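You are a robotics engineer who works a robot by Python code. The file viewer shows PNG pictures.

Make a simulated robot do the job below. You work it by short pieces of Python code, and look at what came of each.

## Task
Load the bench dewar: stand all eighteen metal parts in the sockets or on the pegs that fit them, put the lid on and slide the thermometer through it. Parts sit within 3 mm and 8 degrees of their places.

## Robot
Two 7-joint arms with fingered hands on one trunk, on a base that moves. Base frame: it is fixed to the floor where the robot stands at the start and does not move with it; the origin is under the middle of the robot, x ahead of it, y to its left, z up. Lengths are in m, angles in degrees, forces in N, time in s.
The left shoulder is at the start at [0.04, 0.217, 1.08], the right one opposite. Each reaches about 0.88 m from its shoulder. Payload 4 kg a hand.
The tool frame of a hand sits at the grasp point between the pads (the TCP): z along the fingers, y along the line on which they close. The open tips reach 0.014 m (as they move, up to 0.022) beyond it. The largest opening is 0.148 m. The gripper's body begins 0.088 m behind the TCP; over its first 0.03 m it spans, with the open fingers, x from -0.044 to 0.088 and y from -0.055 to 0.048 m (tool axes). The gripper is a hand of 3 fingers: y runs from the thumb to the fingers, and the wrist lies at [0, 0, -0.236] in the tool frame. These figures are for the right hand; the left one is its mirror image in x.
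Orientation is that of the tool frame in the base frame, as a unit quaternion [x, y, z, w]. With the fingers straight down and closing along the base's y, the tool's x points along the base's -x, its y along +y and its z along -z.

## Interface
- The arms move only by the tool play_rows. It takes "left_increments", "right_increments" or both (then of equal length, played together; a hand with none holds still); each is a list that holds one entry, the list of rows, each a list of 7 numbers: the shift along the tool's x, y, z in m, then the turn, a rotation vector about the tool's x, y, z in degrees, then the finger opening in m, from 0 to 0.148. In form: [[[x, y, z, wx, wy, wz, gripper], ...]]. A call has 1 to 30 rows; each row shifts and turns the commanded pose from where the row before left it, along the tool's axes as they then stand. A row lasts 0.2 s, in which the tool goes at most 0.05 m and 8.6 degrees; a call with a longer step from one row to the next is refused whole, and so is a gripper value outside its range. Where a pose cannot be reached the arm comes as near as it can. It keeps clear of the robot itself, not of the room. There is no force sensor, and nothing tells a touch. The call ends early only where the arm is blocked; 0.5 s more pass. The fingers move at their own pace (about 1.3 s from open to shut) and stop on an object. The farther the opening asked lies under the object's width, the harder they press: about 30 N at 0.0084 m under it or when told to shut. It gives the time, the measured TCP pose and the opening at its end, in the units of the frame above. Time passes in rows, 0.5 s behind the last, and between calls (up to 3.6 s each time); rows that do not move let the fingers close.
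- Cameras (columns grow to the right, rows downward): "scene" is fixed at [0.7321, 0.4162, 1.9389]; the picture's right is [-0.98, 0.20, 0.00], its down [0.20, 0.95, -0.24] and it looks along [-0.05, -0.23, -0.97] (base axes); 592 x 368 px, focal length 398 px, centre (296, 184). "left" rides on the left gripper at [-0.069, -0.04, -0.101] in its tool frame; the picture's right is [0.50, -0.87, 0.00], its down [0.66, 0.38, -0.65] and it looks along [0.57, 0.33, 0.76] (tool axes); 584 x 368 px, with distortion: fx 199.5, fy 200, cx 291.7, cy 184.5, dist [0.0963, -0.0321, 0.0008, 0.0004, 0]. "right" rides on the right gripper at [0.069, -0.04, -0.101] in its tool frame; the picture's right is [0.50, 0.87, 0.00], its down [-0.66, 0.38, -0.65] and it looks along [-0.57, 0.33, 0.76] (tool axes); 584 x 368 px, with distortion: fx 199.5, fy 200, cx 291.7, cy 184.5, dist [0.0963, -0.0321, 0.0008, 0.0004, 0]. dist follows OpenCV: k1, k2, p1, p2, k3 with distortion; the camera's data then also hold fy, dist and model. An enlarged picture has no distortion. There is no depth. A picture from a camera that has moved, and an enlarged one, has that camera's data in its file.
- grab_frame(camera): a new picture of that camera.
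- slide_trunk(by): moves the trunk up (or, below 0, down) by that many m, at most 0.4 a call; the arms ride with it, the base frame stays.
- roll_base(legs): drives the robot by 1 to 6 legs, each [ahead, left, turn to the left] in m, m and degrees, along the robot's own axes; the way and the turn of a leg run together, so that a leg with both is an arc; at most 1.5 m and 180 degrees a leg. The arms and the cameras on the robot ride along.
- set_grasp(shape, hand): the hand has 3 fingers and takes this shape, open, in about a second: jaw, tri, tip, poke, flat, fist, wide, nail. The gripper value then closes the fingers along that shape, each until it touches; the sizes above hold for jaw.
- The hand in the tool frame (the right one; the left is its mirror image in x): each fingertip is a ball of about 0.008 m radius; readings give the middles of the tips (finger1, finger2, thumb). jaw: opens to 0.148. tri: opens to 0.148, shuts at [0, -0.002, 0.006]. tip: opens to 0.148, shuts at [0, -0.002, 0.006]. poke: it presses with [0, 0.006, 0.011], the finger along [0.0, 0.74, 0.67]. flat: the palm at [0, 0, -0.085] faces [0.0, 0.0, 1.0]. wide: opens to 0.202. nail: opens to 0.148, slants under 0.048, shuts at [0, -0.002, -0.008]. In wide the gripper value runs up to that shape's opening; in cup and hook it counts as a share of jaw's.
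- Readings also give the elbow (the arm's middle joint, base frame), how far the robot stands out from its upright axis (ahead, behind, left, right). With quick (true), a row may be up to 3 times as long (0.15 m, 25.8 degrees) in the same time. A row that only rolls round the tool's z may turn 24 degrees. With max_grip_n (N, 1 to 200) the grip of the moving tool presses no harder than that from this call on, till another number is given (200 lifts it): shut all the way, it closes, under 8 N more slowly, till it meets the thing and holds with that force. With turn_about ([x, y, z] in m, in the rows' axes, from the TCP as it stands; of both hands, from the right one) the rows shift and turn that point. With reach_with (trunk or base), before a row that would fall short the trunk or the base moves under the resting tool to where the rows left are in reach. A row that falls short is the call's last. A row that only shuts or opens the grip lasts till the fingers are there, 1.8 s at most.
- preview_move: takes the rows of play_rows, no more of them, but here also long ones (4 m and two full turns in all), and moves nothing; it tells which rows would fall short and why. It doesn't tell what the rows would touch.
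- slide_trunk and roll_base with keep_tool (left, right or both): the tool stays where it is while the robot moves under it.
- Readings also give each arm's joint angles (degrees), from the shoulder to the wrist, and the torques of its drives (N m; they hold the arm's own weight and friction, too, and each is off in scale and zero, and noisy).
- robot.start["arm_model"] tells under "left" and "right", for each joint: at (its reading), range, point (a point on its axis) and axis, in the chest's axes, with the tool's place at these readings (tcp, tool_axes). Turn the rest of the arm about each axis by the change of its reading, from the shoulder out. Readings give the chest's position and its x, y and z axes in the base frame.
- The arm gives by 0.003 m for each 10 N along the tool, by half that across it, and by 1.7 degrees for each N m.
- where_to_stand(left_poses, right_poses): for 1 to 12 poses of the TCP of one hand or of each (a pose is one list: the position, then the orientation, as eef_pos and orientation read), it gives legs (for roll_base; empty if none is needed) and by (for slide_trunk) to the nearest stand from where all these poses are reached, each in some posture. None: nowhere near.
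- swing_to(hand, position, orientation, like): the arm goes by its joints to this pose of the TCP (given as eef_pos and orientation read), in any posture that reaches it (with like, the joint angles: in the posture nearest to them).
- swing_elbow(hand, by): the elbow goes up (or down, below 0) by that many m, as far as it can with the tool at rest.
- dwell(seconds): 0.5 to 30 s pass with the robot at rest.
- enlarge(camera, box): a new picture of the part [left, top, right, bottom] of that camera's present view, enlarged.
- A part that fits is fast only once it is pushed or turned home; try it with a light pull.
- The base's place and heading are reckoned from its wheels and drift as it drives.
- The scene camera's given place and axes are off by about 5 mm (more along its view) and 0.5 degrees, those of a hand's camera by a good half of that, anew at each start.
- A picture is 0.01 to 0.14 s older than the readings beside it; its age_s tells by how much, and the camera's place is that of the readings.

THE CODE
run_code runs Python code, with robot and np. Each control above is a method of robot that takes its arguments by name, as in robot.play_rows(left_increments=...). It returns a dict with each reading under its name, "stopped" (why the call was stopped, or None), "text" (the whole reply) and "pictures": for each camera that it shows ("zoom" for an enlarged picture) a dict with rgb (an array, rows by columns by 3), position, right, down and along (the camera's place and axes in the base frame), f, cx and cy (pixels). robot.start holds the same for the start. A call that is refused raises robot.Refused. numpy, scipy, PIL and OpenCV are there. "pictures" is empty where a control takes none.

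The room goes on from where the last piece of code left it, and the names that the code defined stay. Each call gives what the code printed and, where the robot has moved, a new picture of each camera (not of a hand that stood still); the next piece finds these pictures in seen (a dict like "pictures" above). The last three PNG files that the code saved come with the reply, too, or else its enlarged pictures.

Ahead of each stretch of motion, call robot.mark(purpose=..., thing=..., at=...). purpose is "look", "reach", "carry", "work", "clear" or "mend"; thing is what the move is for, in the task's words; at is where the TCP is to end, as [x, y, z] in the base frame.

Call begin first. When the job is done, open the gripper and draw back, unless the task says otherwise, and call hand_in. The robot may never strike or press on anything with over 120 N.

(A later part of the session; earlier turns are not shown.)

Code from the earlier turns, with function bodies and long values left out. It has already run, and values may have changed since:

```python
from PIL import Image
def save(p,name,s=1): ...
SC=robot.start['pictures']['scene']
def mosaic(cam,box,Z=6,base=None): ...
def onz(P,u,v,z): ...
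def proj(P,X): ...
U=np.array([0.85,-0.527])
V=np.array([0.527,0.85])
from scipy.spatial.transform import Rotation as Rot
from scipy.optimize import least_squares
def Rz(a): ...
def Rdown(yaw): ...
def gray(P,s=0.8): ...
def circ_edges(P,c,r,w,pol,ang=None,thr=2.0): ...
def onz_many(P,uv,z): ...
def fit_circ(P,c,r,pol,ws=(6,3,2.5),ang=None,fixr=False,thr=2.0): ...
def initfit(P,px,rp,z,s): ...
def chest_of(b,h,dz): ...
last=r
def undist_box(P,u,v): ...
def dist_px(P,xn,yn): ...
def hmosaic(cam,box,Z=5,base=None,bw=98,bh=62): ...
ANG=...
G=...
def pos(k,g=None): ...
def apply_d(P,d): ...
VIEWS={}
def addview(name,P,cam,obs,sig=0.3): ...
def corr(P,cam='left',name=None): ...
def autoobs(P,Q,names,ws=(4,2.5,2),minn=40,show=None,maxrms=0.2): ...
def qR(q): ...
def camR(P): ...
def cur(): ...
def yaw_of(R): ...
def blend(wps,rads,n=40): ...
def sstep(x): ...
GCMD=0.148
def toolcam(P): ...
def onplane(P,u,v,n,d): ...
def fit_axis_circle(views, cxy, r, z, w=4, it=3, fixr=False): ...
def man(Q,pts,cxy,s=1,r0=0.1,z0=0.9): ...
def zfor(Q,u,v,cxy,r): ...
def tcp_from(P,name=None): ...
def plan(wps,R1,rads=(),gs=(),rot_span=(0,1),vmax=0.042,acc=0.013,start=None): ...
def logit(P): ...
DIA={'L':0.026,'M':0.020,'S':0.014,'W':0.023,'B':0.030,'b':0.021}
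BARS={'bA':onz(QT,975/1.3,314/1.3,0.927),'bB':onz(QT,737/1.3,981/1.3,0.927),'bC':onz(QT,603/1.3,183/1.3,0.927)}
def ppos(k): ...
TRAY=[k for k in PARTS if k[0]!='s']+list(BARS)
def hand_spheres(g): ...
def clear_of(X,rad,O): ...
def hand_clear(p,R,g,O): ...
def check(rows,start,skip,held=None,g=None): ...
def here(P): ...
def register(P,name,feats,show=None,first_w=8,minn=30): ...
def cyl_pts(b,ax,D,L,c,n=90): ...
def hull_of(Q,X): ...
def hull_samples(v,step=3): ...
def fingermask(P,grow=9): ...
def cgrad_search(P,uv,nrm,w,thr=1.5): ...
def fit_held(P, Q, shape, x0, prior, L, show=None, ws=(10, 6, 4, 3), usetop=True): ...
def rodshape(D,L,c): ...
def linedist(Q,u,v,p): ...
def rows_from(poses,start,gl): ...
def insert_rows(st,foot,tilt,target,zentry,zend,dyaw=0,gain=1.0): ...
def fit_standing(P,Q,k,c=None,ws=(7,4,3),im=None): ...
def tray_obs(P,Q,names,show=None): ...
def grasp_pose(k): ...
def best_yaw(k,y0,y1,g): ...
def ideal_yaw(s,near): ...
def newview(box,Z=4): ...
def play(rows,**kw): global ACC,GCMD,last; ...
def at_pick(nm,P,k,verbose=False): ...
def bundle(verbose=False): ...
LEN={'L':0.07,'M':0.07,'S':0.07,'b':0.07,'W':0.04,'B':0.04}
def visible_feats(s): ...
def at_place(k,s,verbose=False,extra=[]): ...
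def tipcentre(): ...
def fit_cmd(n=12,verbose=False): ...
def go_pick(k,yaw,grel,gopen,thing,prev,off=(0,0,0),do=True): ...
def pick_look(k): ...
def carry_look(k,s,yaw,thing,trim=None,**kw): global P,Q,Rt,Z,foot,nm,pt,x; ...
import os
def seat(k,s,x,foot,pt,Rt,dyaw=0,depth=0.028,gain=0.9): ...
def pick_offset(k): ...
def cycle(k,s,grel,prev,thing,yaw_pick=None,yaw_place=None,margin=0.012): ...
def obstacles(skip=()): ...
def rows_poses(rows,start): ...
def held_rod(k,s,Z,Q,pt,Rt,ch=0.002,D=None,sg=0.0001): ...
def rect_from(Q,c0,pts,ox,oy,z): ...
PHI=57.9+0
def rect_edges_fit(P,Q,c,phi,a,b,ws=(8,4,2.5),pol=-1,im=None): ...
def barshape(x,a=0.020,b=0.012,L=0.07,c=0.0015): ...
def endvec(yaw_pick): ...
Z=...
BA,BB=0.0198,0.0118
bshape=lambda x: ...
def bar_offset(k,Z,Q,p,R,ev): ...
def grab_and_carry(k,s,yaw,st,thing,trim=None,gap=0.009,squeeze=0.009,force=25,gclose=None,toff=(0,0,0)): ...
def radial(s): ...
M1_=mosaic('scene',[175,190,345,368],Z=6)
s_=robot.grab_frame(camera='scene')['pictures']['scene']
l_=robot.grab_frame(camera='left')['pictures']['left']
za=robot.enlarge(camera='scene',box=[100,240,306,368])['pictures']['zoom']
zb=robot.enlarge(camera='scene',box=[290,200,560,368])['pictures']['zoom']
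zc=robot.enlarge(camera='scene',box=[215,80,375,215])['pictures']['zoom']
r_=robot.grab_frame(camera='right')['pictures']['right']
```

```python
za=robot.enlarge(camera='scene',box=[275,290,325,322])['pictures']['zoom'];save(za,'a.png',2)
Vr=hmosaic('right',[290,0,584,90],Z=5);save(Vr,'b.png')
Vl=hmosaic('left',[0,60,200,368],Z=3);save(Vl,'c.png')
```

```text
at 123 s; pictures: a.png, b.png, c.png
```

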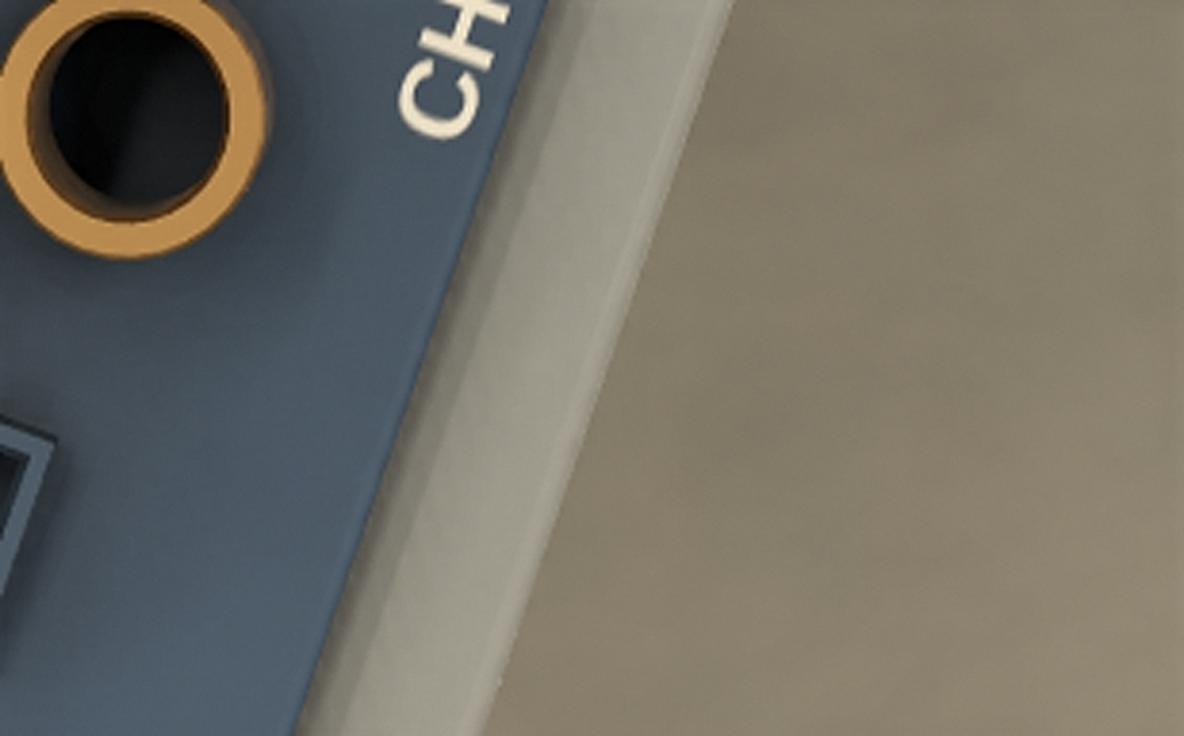

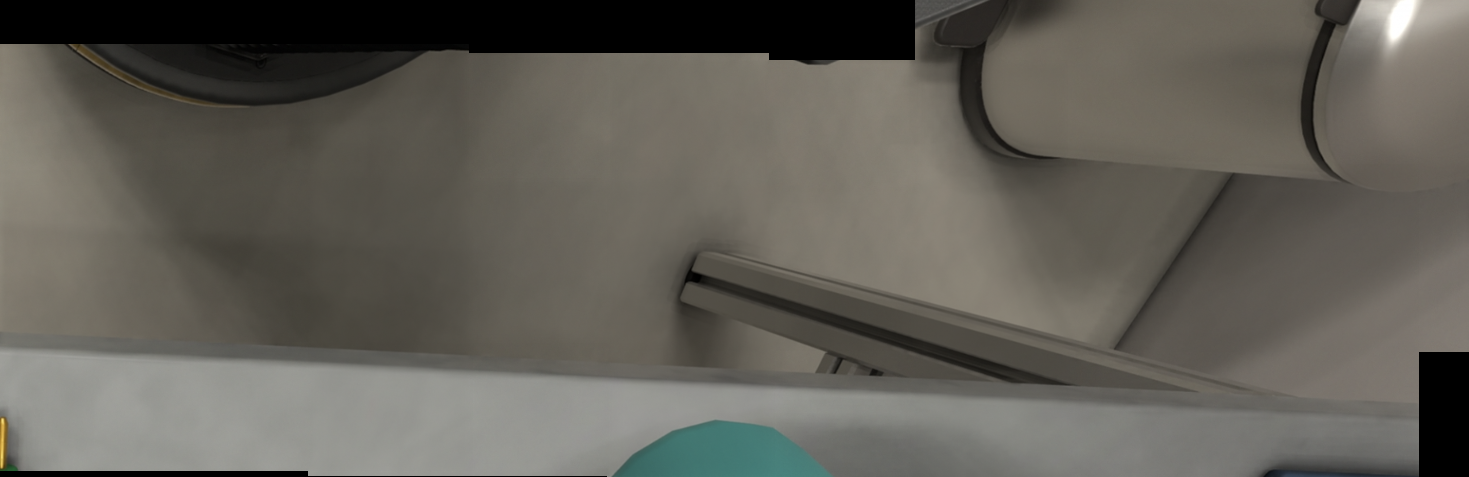

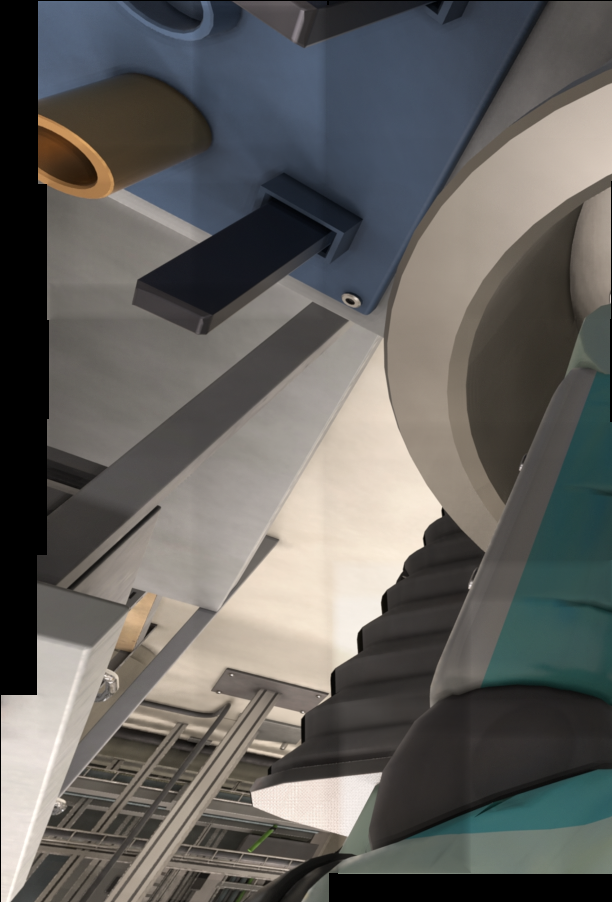

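```python
p=onz(Vr,817,63,0.005);print(p,p[:2]@U,p[:2]@V,proj(corr(dict(SC),'scene'),p))
print(onz(Vr,690,278,0.0),onz(Vr,955,45,0.02))
z=robot.enlarge(camera='right',box=[440,0,490,31])['pictures']['zoom'];save(z,'a.png',2)
u,v=proj(corr(dict(SC),'scene'),p)[0].astype(int)
z2_=robot.enlarge(camera='scene',box=[int(u-49),int(v-30),int(u+49),int(v+31)])['pictures']['zoom'];save(z2_,'b.png',2)
import glob;print(sorted(glob.glob('*'))[:40],len(glob.glob('*')))
```

```text
[0.668  0.5819 0.005 ] 0.26111074589635813 0.846685907104773 [[318.273 317.779]]
[0.8002 0.4602 0.    ] [0.7126 0.6869 0.02  ]
['a.png', 'b.png', 'c.png', 'now.json', 'pics', 'printed.txt', 's0.pkl'] 7
at 123 s; pictures: a.png, b.png
```

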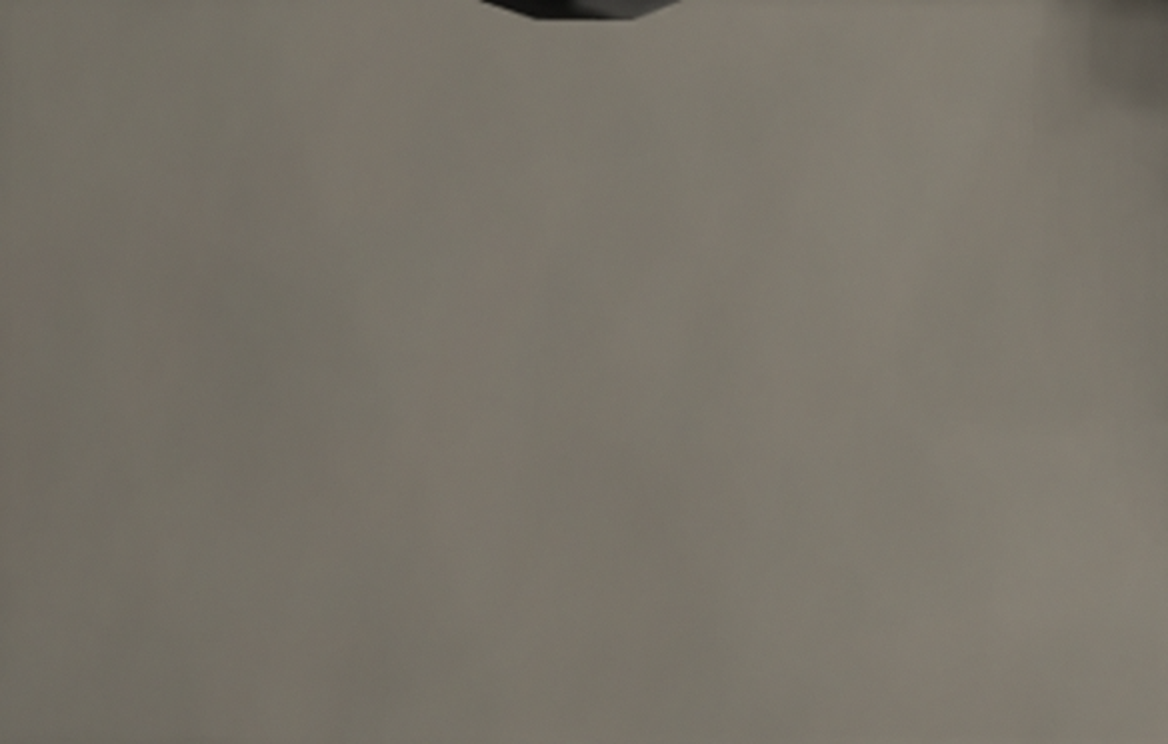

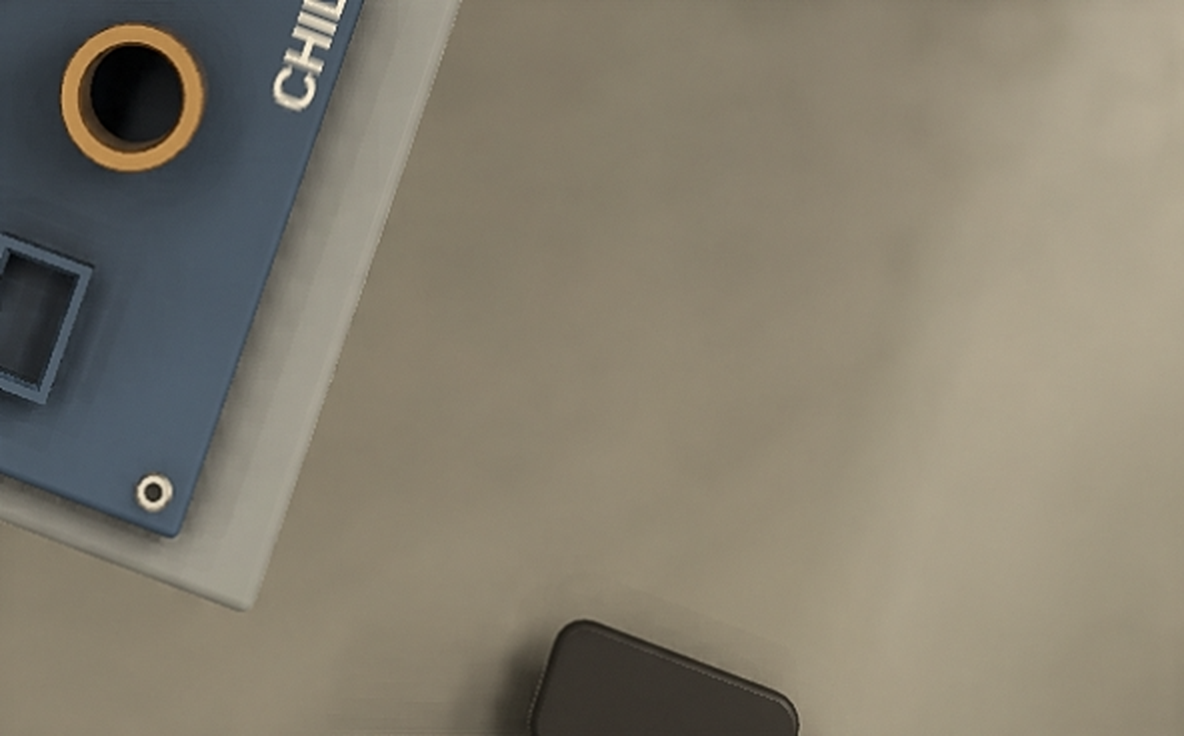

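```python
def Rlean(yaw,lean,fdir=150):
    # lean the hand's body away from the finger that stands at yaw+fdir
    a=np.radians(yaw+fdir);d=np.array([np.cos(a),np.sin(a),0])
    return Rot.from_rotvec(np.cross([0,0,1],-d)*np.radians(lean)).as_matrix()@Rdown(yaw)
def bar_tcp(c,yaw,depth=0.003):
    return c+0.0037*np.array([np.cos(np.radians(yaw+90)),np.sin(np.radians(yaw+90)),0])-[0,0,depth]
for lean in (0,5,8,11):
    a=hand_clear(bar_tcp(BARS['bC'],PHI),Rlean(PHI,lean),0.029,obstacles(['bC']))
    out=[]
    for up in (0,0.003,0.006):
        c=pos('R1')+[0,0,0.042+up-0.001];y=np.degrees(G['th'])+105
        out.append(hand_clear(bar_tcp(c,y),Rlean(y,lean),0.024,obstacles(['R1'])))
    print(lean,a,out)
```

```text
0 (0.004981820696338582, 'wall') [(-0.0027835067075663127, 'wall'), (-0.0006618659720641889, 'wall'), (0.0006639665252810775, 'wall')]
5 (0.009279661724482387, 'wall') [(5.481536828417545e-05, 'wall'), (0.0015510944423946446, 'wall'), (0.002998462436308991, 'wall')]
8 (0.012083593388135675, 'wall') [(0.00016399636056499238, 'Sl1'), (0.0017273014828380392, 'Sl1'), (0.003517789476311964, 'Sl1')]
11 (0.014970760519534452, 'wall') [(-0.0009740898296315779, 'Sl1'), (0.0009392969803099609, 'Sl1'), (0.0029523731160409003, 'Sl1')]
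at 123 s; pictures: none, as the robot has not moved
```

```python
st=fit_cmd(14);T=bar_tcp(BARS['bC'],PHI,0.003);R1_=Rlean(PHI,6);p0=st[0]
rows,tr=plan([[p0[0],p0[1],1.005],[T[0],T[1],1.005],T],R1_,rads=[(0.02,0.04),(0.035,0.04)],rot_span=(0.1,0.7),gs=[(0.12,0.029)],start=st)
ck=check(rows,st,['bC']);print(len(rows),ck,T)
pv=robot.preview_move(left_increments=[rows])
if 'every row' in pv['text'] and ck[0][0]>0.003:
    robot.mark(purpose='reach',thing='bar on the tray',at=[float(a) for a in T])
    play(rows)
    nm,P=newview([100,0,490,260]);p,R=at_pick(nm,P,'bC');save(P,'a.png')
    MD2=mosaic('scene',[215,80,345,230]);save(MD2,'b.png',1.3)
else: print(pv['text'])
```

```text
9 ((0.0102, 'wall'), (1, None)) [0.8027 0.2185 0.9228]
t 125.3 cam [0.8031 0.217  0.9234] eef [0.8036 0.2165 0.9219] yaw 57.7 tilt [-5.58 -2.71] g 0.0283 q [35.8, 101.5, -31.7, 103.0, -110.6, 112.3, -2.3] stop None
V33 ['W1']
model top in tool [-0.2 -1.7 -4.1] view d [ 0.3 -0.5 -0.3]
at 125 s; pictures: scene, left, a.png, b.png
```

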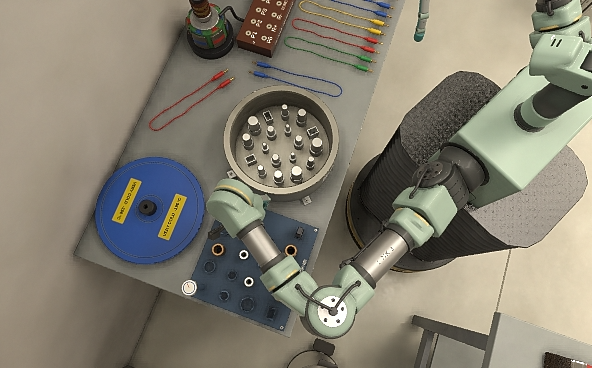

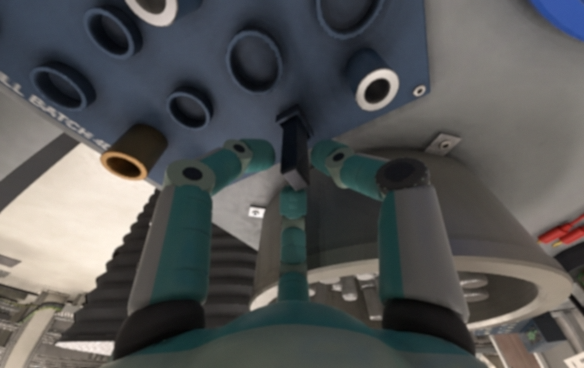

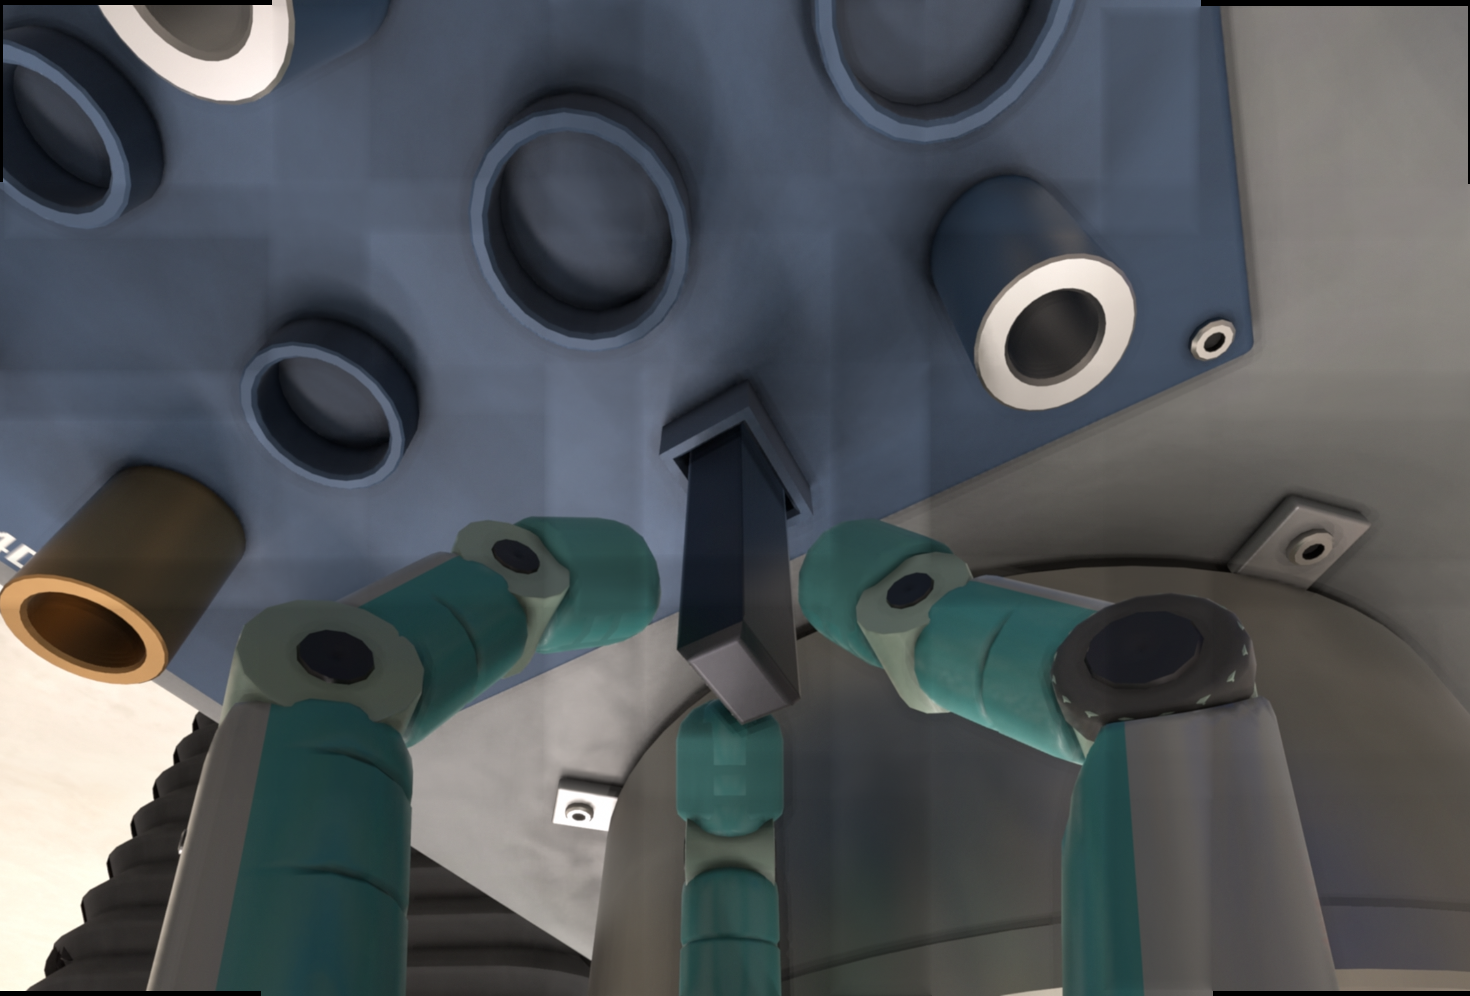

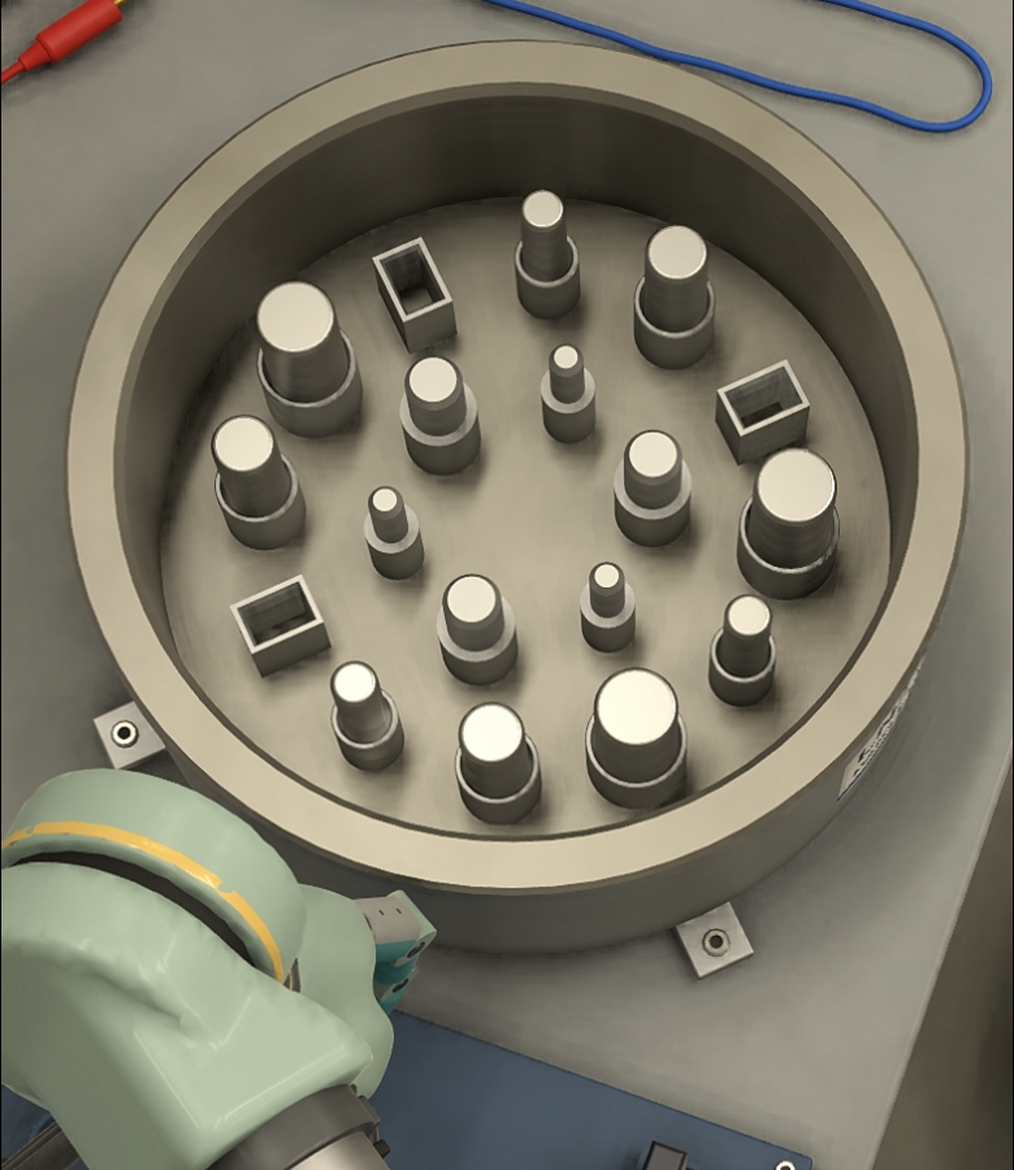

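```python
Q=corr(P,'left',nm);X=np.array([onz(Q,u,v,G['zM']-0.0015) for u,v in [(678,652),(743,622),(799,700)]]);c=(X[0]+X[2])/2
print(c,np.linalg.norm(X[1]-X[0]),np.linalg.norm(X[2]-X[1]),np.degrees(np.arctan2(*(X[1]-X[2])[[1,0]])))
off=R.T@(c-[0,0,0.0075]-p);print(off)
trim=np.array([off[0],off[1]+0.0033])*0.9;print(trim)
pre=[[float(trim[0]),float(trim[1]),0,0,0,0,GCMD]] if np.linalg.norm(trim)>0.0009 else []
play(pre+[[0,0,0,0,0,0,0.012]],max_grip_n=15);print(last['left_fingertips'])
Z=hmosaic('left',[243,90,341,205],Z=6);save(Z,'b.png',1.5)
```

```text
[0.8066 0.2165 0.9258] 0.011809534505237265 0.019542856794965764 56.85433156922985
[-0.0015 -0.0029  0.0047]
[-0.0014  0.0004]
t 126.9 cam [0.8037 0.2183 0.9231] eef [0.8038 0.2184 0.9209] yaw 57.8 tilt [-5.39 -2.8 ] g 0.0165 q [36.1, 101.8, -32.3, 103.0, -110.3, 111.8, -2.3] stop None
[[-0.0069, 0.007, 0.0021], [0.0085, 0.0067, 0.0036], [0.0005, -0.0154, 0.0047]]
at 127 s; pictures: scene, left, b.png
```

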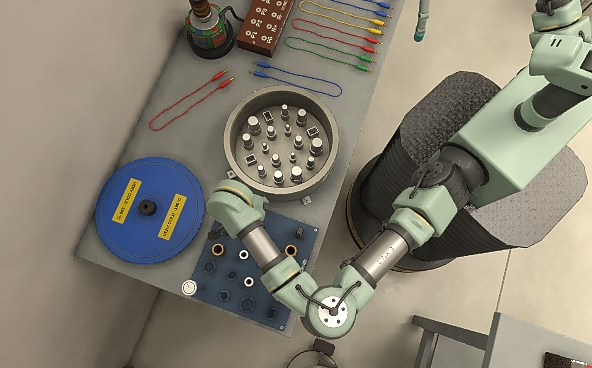

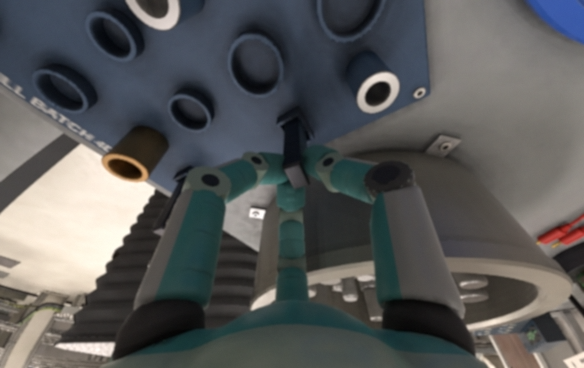

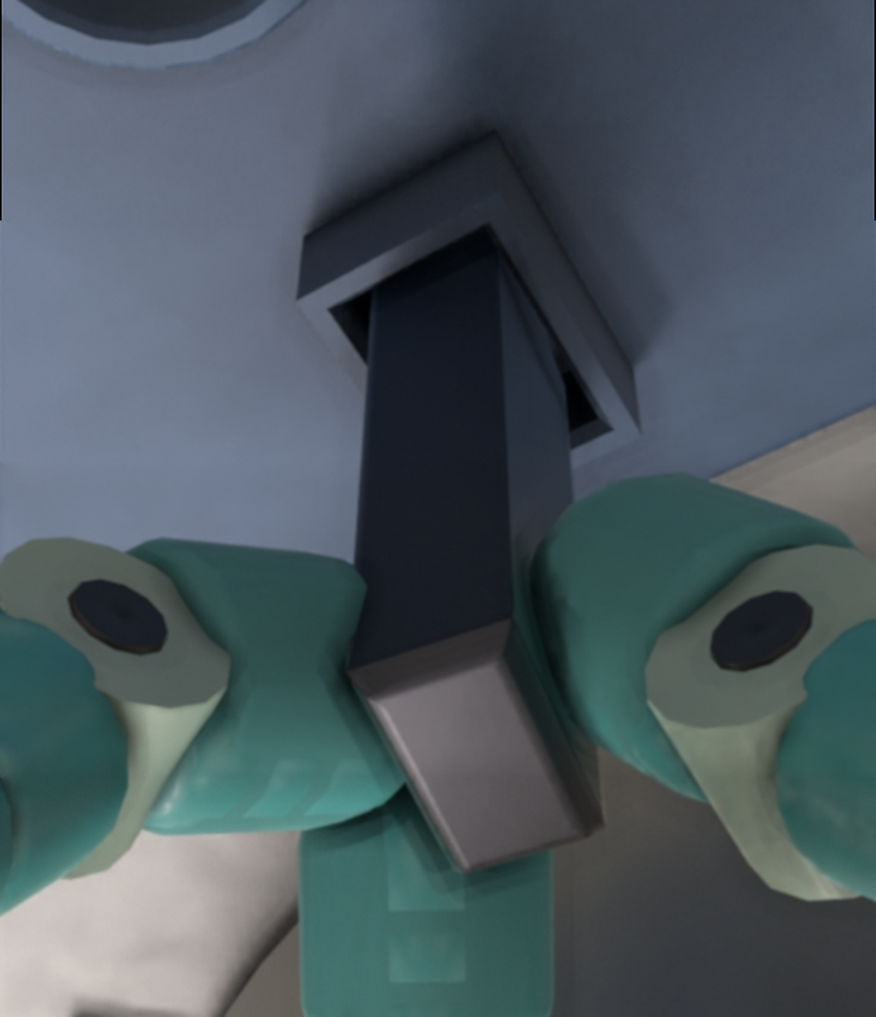

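```python
def carry_bar(k,s,Rg,yaw,below=0.065,gap=0.011):
    st=fit_cmd(14);p0,R=st
    T=pos(s)+0.0042*np.array([np.cos(np.radians(yaw+90)),np.sin(np.radians(yaw+90)),0]);T[2]+=below+gap;za=G['ZS']+0.054+0.022+below
    rows,tr=plan([[p0[0],p0[1],za],[T[0],T[1],za],T],Rg,rads=[(0.055,0.05),(0.04,0.05)],rot_span=(0.25,0.82),start=st,vmax=0.035,acc=0.009)
    O=obstacles([k,s]);a=np.linspace(0,2*np.pi,12,endpoint=False);ring=np.c_[0.015*np.cos(a),0.015*np.sin(a),np.full(12,-below-0.002)]
    pc=min((clear_of(ring+p,0,O) for p,_,_ in rows_poses(rows,st)),key=lambda a:a[0])
    ck=check(rows,st,[k,s],None,0.014);print(len(rows),ck[0],pc,T)
    pv=robot.preview_move(left_increments=[rows])
    if 'every row' not in pv['text']: print(pv['text']);return False
    if ck[0][0]<0.002 or pc[0]<0.005: return False
    robot.mark(purpose='carry',thing='bar to its socket',at=[float(T[0]),float(T[1]),float(G['ZS']+0.04)])
    play(rows);TRAY.remove(k);return True
yw=np.degrees(G['th'])+15
if carry_bar('bC','R3',Rlean(yw,6),yw):
    print(last['left_fingertips'])
    nm,P,Z,Q,pt,Rt=at_place('bC','R3');save(Z,'b.png',1.5)
```

```text
17 (0.0147, 'wall') (0.012225343945479574, 'Sl3') [0.6023 0.0279 0.9841]
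t 131.0 cam [0.6036 0.0271 0.9846] eef [0.6029 0.0276 0.9833] yaw 13.0 tilt [-6.   1.8] g 0.0165 q [-33.4, 127.3, 42.8, 120.4, -83.2, 92.0, 4.8] stop None
[[-0.0137, 0.005, 0.0054], [0.0079, 0.0032, 0.0032], [-0.0008, -0.0118, 0.0039]]
V34 ['PS2', 'PB1', 'PS1']
view d [-0.5 -0.4  0.8]
at 131 s; pictures: scene, left, a.png, b.png
```

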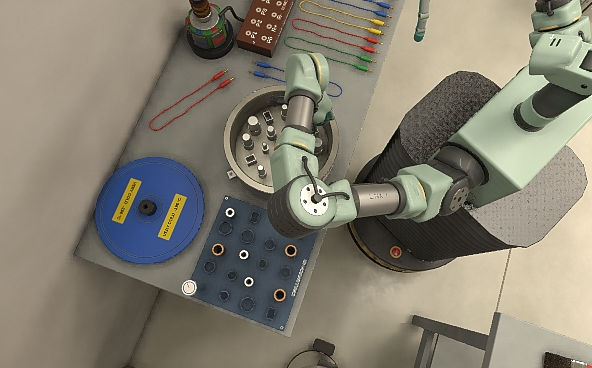

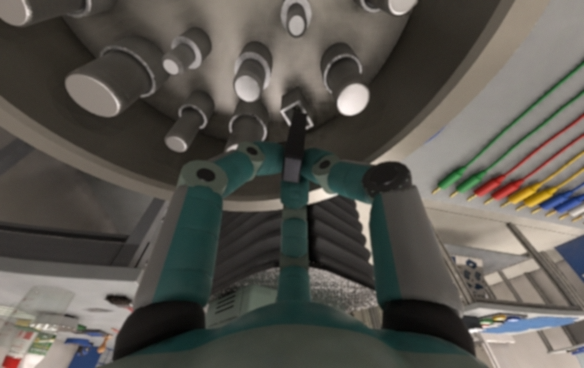

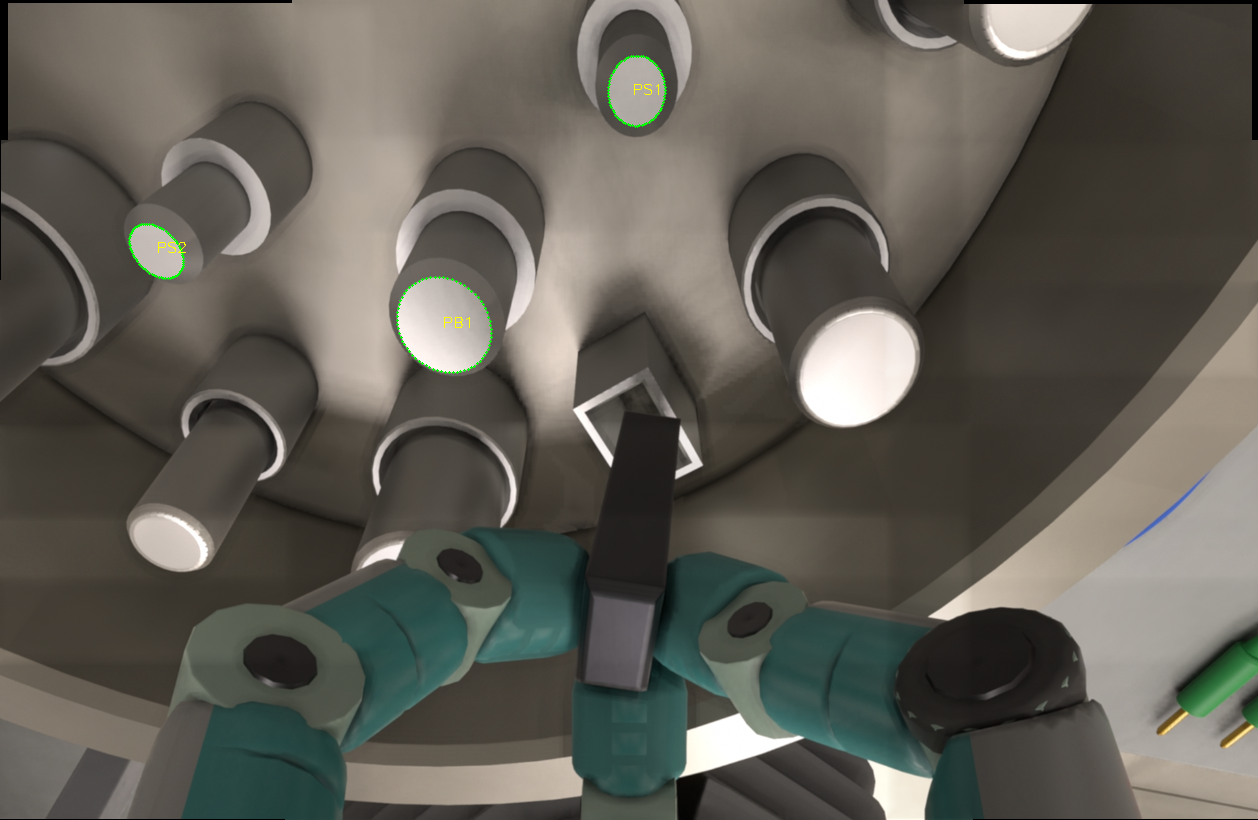

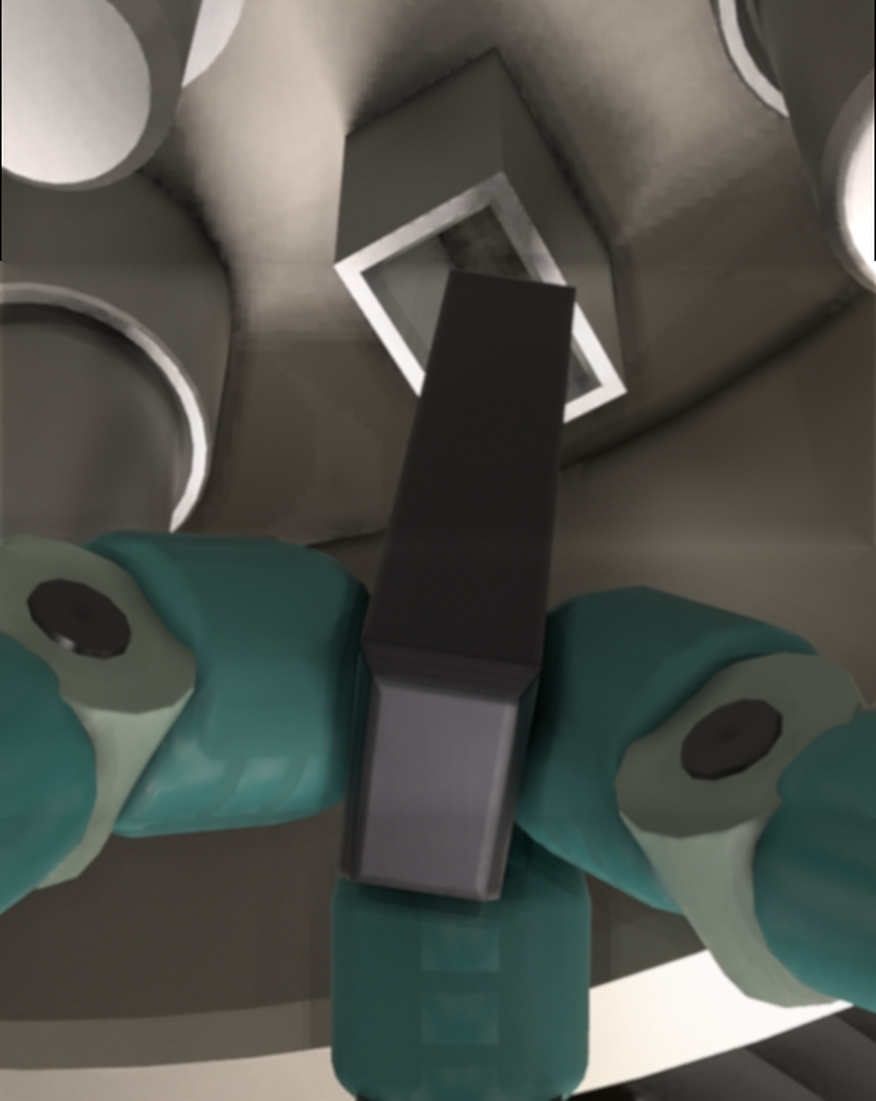

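```python
def barpt(x,i,j,h,d):
    ax=np.array([-x[3],-x[4],1.]);ax/=np.linalg.norm(ax);e1=np.array([np.cos(x[5]),np.sin(x[5]),0]);e1-=ax*(e1@ax);e1/=np.linalg.norm(e1);e2=np.cross(ax,e1)
    return x[:3]-ax*h+e1*i*(BA/2-d)+e2*j*(BB/2-d)
def bar_pnp(Q,pts,x0,s=1.5):
    f=lambda x:np.concatenate([proj(Q,barpt(x,*m))[0]-((np.array(uv)+0.5)/s-0.5) for m,uv in pts])
    r=least_squares(f,x0,x_scale=[0.001]*3+[0.02]*3);return r.x,np.round(r.fun,1)
def report_bar(x,s):
    foot=barpt(x,0,0,0.07,0)
    print('top in tool',np.round(Rt.T@(x[:3]-pt)*1000,1),'foot-target',np.round((foot-pos(s))*1000,1),'tilt',np.round(np.degrees(x[3:5]),2),'yaw',np.degrees(x[5]));return foot
# e1 points toward the camera; +e2 is the picture's left
pts=[((1,1,0.0685,0),(451,269)),((1,-1,0.0685,0),(575,288)),((1,1,0.0015,0),(363,645)),((1,-1,0.0015,0),(540,667)),((1,1,0,0.0015),(382,684)),((1,-1,0,0.0015),(520,700)),((-1,1,0,0.0015),(353,882)),((-1,-1,0,0.0015),(497,899))]
x,res=bar_pnp(Q,pts,np.r_[pt+[0.006,0,0.004],0,0,np.radians(-23)]);print(res);foot=report_bar(x,'R3')
x2,med,ng,nt=fit_held(Z,Q,bshape,x,lambda y:np.tile((y-x)/np.r_[[0.001]*3,0.02,0.02,0.02]/10,100),0.07,show='b.png',ws=(4,3));print(med,ng,nt);foot2=report_bar(x2,'R3')
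im=P['rgb'].copy();Qp=corr(P,'left',nm);print(rect_edges_fit(P,Qp,pos('R3'),G['th']+np.radians(195),0.0269,0.0188,im=im),pos('R3'))
print(Rt.T@(barpt(x2,0,0,0.008,0)-pt))
```

```text
[-0.9  0.8  0.7 -1.1 -0.6  0.2  3.1  1.4 -0.8 -2.2 -1.8 -1.   6.5  1.2 -6.3  0.8]
top in tool [-9.7 -4.7 -5.2] foot-target [ 0.9 -1.8 11. ] tilt [-8.43 -2.68] yaw -21.954483577061758
0.23829068493421343 263 283
top in tool [-9.1 -3.9 -3.8] foot-target [ 0.3 -1.5  9.6] tilt [-8.18 -2.92] yaw -22.786593360380092
(array([0.6033, 0.0237, 0.9076]), np.float64(3.3688511304494617), 60) [0.6033 0.0238 0.9076]
[-0.0086 -0.0045  0.0042]
at 131 s; pictures: b.png
```

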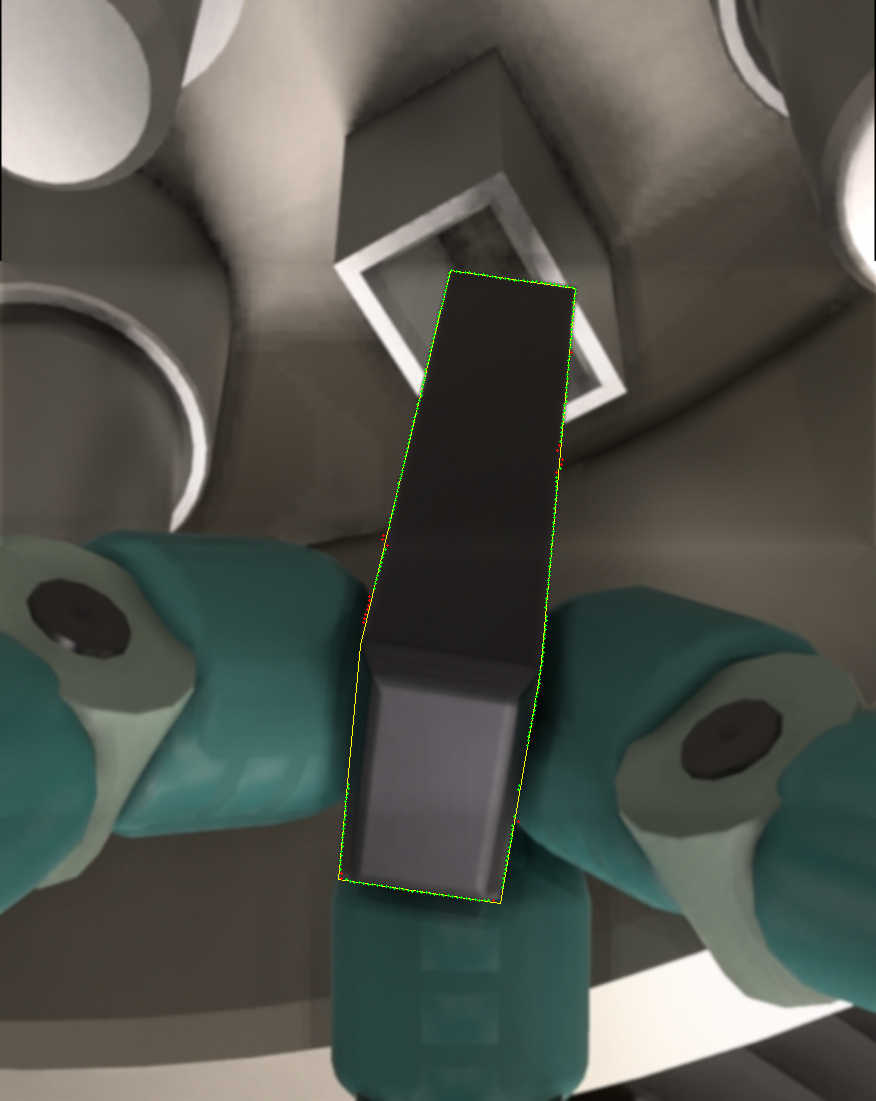

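```python
def bar_goal(x,pt,Rt,s,endyaw,gap):
    # rotation that stands the bar upright with its long axis along endyaw, foot over socket s
    ax=np.array([-x[3],-x[4],1.]);ax/=np.linalg.norm(ax);e1=np.array([np.cos(x[5]),np.sin(x[5]),0]);e1-=ax*(e1@ax);e1/=np.linalg.norm(e1)
    B=np.stack([e1,np.cross(ax,e1),ax],1);dR=Rz(endyaw)@B.T;foot=barpt(x,0,0,0.07,0)
    return pos(s)+[0,0,gap]+dR@(pt-foot),dR@Rt,dR
th2=np.degrees(G['th'])+15
Tg,Rg,dR=bar_goal(x2,pt,Rt,'R2',th2,0.011);st=fit_cmd(14);print(st[0],pt,Tg,yaw_of(Rg),np.degrees(Rg[:2,2]))
Rg=dR@st[1]
Te,Re,_=bar_goal(x2,pt,Rt,'R2',th2,-0.028);print(hand_clear(Te,Re,0.02,obstacles(['R2'])))
za=1.042
rows,tr=plan([[st[0][0],st[0][1],za],[Tg[0],Tg[1],za],Tg],Rg,rads=[(0.022,0.03),(0.025,0.025)],rot_span=(0.1,0.85),start=st,vmax=0.028,acc=0.007)
ft_t=Rt.T@(np.array([barpt(x2,i,j,0.07,0) for i in(-1,1) for j in(-1,1)])-pt).T
O=obstacles(['R2','R3']);print(len(rows),check(rows,st,['R2','R3'],None,0.012)[0],min((clear_of((R@ft_t).T+p,0,O) for p,R,_ in rows_poses(rows,st)),key=lambda a:a[0]))
pv=robot.preview_move(left_increments=[rows])
if 'every row' in pv['text']:
    robot.mark(purpose='mend',thing='bar that turned in the fingers, to a socket that suits the grip',at=[float(a) for a in Te])
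    XT=(Rt.T@(x2[:3]-pt),Rt.T@np.array([x2[3],x2[4],-1]),Rt.T@np.array([np.cos(x2[5]),np.sin(x2[5]),0]))
    play(rows);print(last['left_fingertips'])
    nm,P,Z,Q,pt,Rt=at_place('bC','R2');save(Z,'b.png',1.5)
```

```text
[0.6024 0.0277 0.9841] [0.6034 0.0277 0.9838] [0.7755 0.0615 0.9846] 49.349224155348566 [-1.0792  5.0205]
(0.007139546228704437, 'Sm1')
15 (0.0229, 'wall') (0.023578206445899304, 'Sm3')
t 134.6 cam [0.775  0.0611 0.9858] eef [0.7743 0.0608 0.9849] yaw 49.4 tilt [-0.93  5.29] g 0.0151 q [-31.0, 124.3, 28.4, 95.6, -94.4, 103.7, 7.2] stop None
[[-0.0136, 0.0058, 0.0036], [0.0071, 0.0038, 0.004], [-0.0008, -0.0118, 0.0039]]
V35 ['PB3', 'PS2', 'PB2']
view d [-0.3 -0.6  0.6]
at 135 s; pictures: scene, left, a.png, b.png
```

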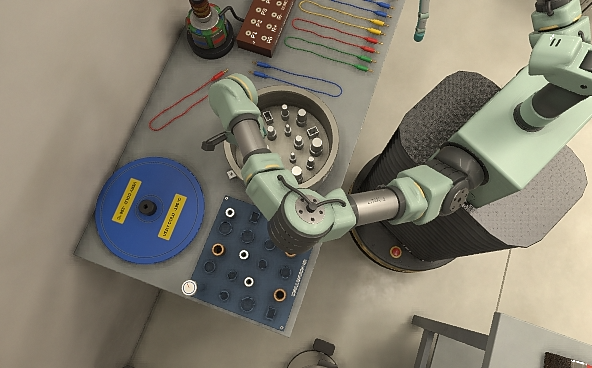

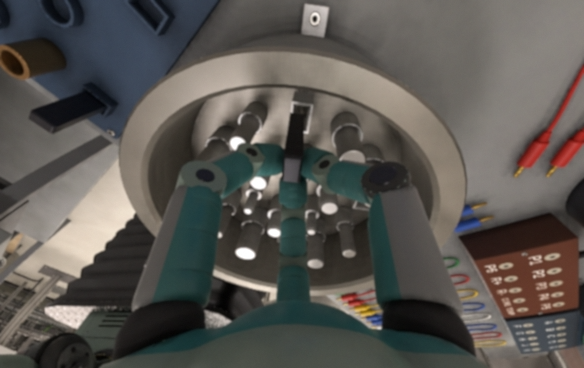

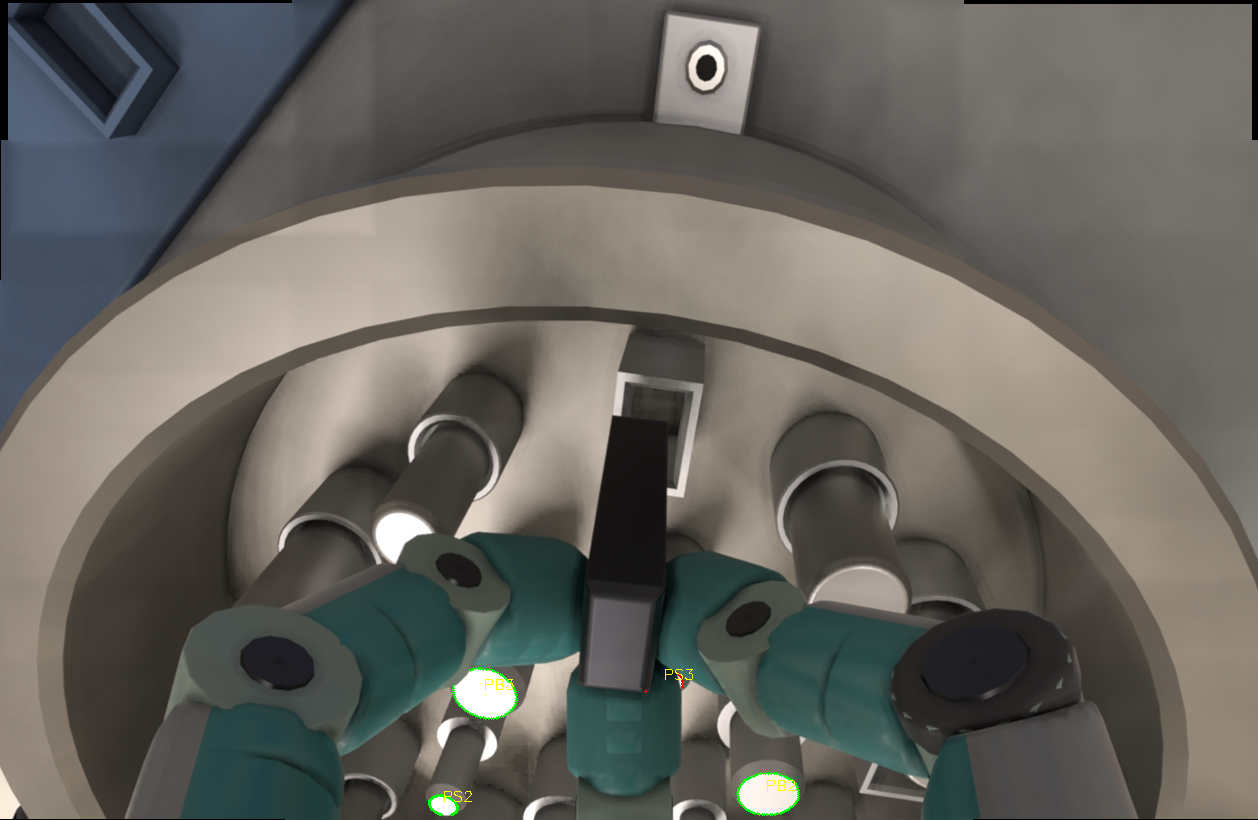

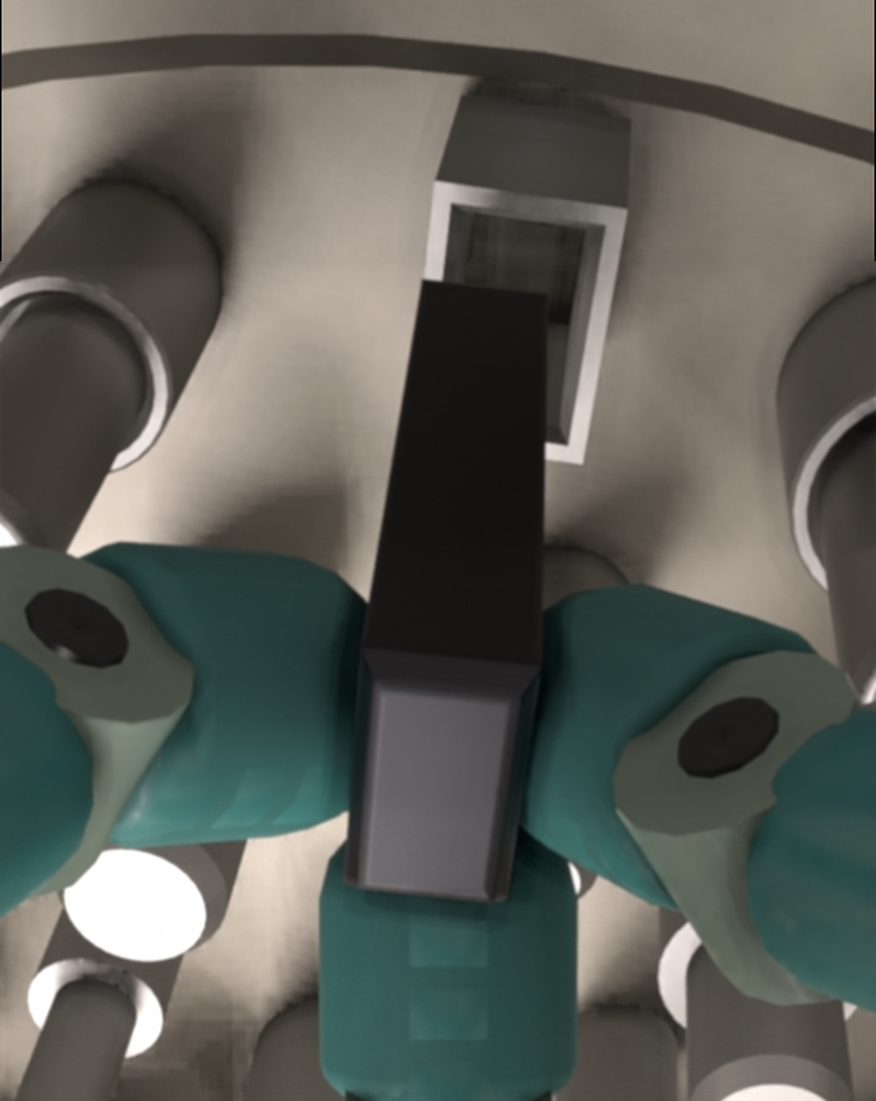

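```python
def add_rect_obs(nm,P,s):
    Qp=corr(P,'left',nm);c,ph,n=rect_edges_fit(P,Qp,pos(s),G['th']+np.radians(ANG[s]),0.0269,0.0188);print('socket',np.round((c-pos(s))*1000,1),np.degrees(ph-G['th'])-ANG[s],n)
    if n>25: VIEWS[nm]['obs'][s]=proj(Qp,c)[0];bundle()
def refit_bar(pts,s,yaw0):
    global Q,pt,Rt
    add_rect_obs(nm,P,s);Q=corr(Z,'left',nm);pt,Rt=tcp_from(P,nm)
    x,res=bar_pnp(Q,pts,np.r_[pt+Rt@np.array([-0.008,-0.004,-0.004]),0,0,np.radians(yaw0)]);print(res);report_bar(x,s)
    x2,med,ng,nt=fit_held(Z,Q,bshape,x,lambda y:np.tile((y-x)/np.r_[[0.001]*3,0.02,0.02,0.02]/10,100),0.07,show='b.png',ws=(4,3));print(med,ng,nt);report_bar(x2,s);return x2
pts=[((1,1,0.0685,0),(423,280)),((1,-1,0.0685,0),(546,294)),((1,1,0.0015,0),(363,647)),((1,-1,0.0015,0),(540,665)),((1,1,0,0.0015),(382,685)),((1,-1,0,0.0015),(519,698)),((-1,1,0.0005,0),(346,885)),((-1,-1,0.0005,0),(508,902))]
x2=refit_bar(pts,'R2',13);print(th2)
```

```text
socket [ 0.1 -0.   0. ] 0.08629207262688254 52
[ 0.   0.1 -0.  -0.5  1.2  1.   0.2  1.1  1.3 -2.  -2.6 -1.7  0.7  1.3 -0.8  0.8]
top in tool [-7.2 -3.4 -0.3] foot-target [-2.9  2.4  8.3] tilt [-0.63  2.44] yaw 14.310878562097304
0.2787890795905241 242 257
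top in tool [-8.9 -4.2 -3.2] foot-target [-2.   2.5 11.2] tilt [-1.28  2.12] yaw 14.326931777958597
12.95781171833774
at 135 s; pictures: b.png
```

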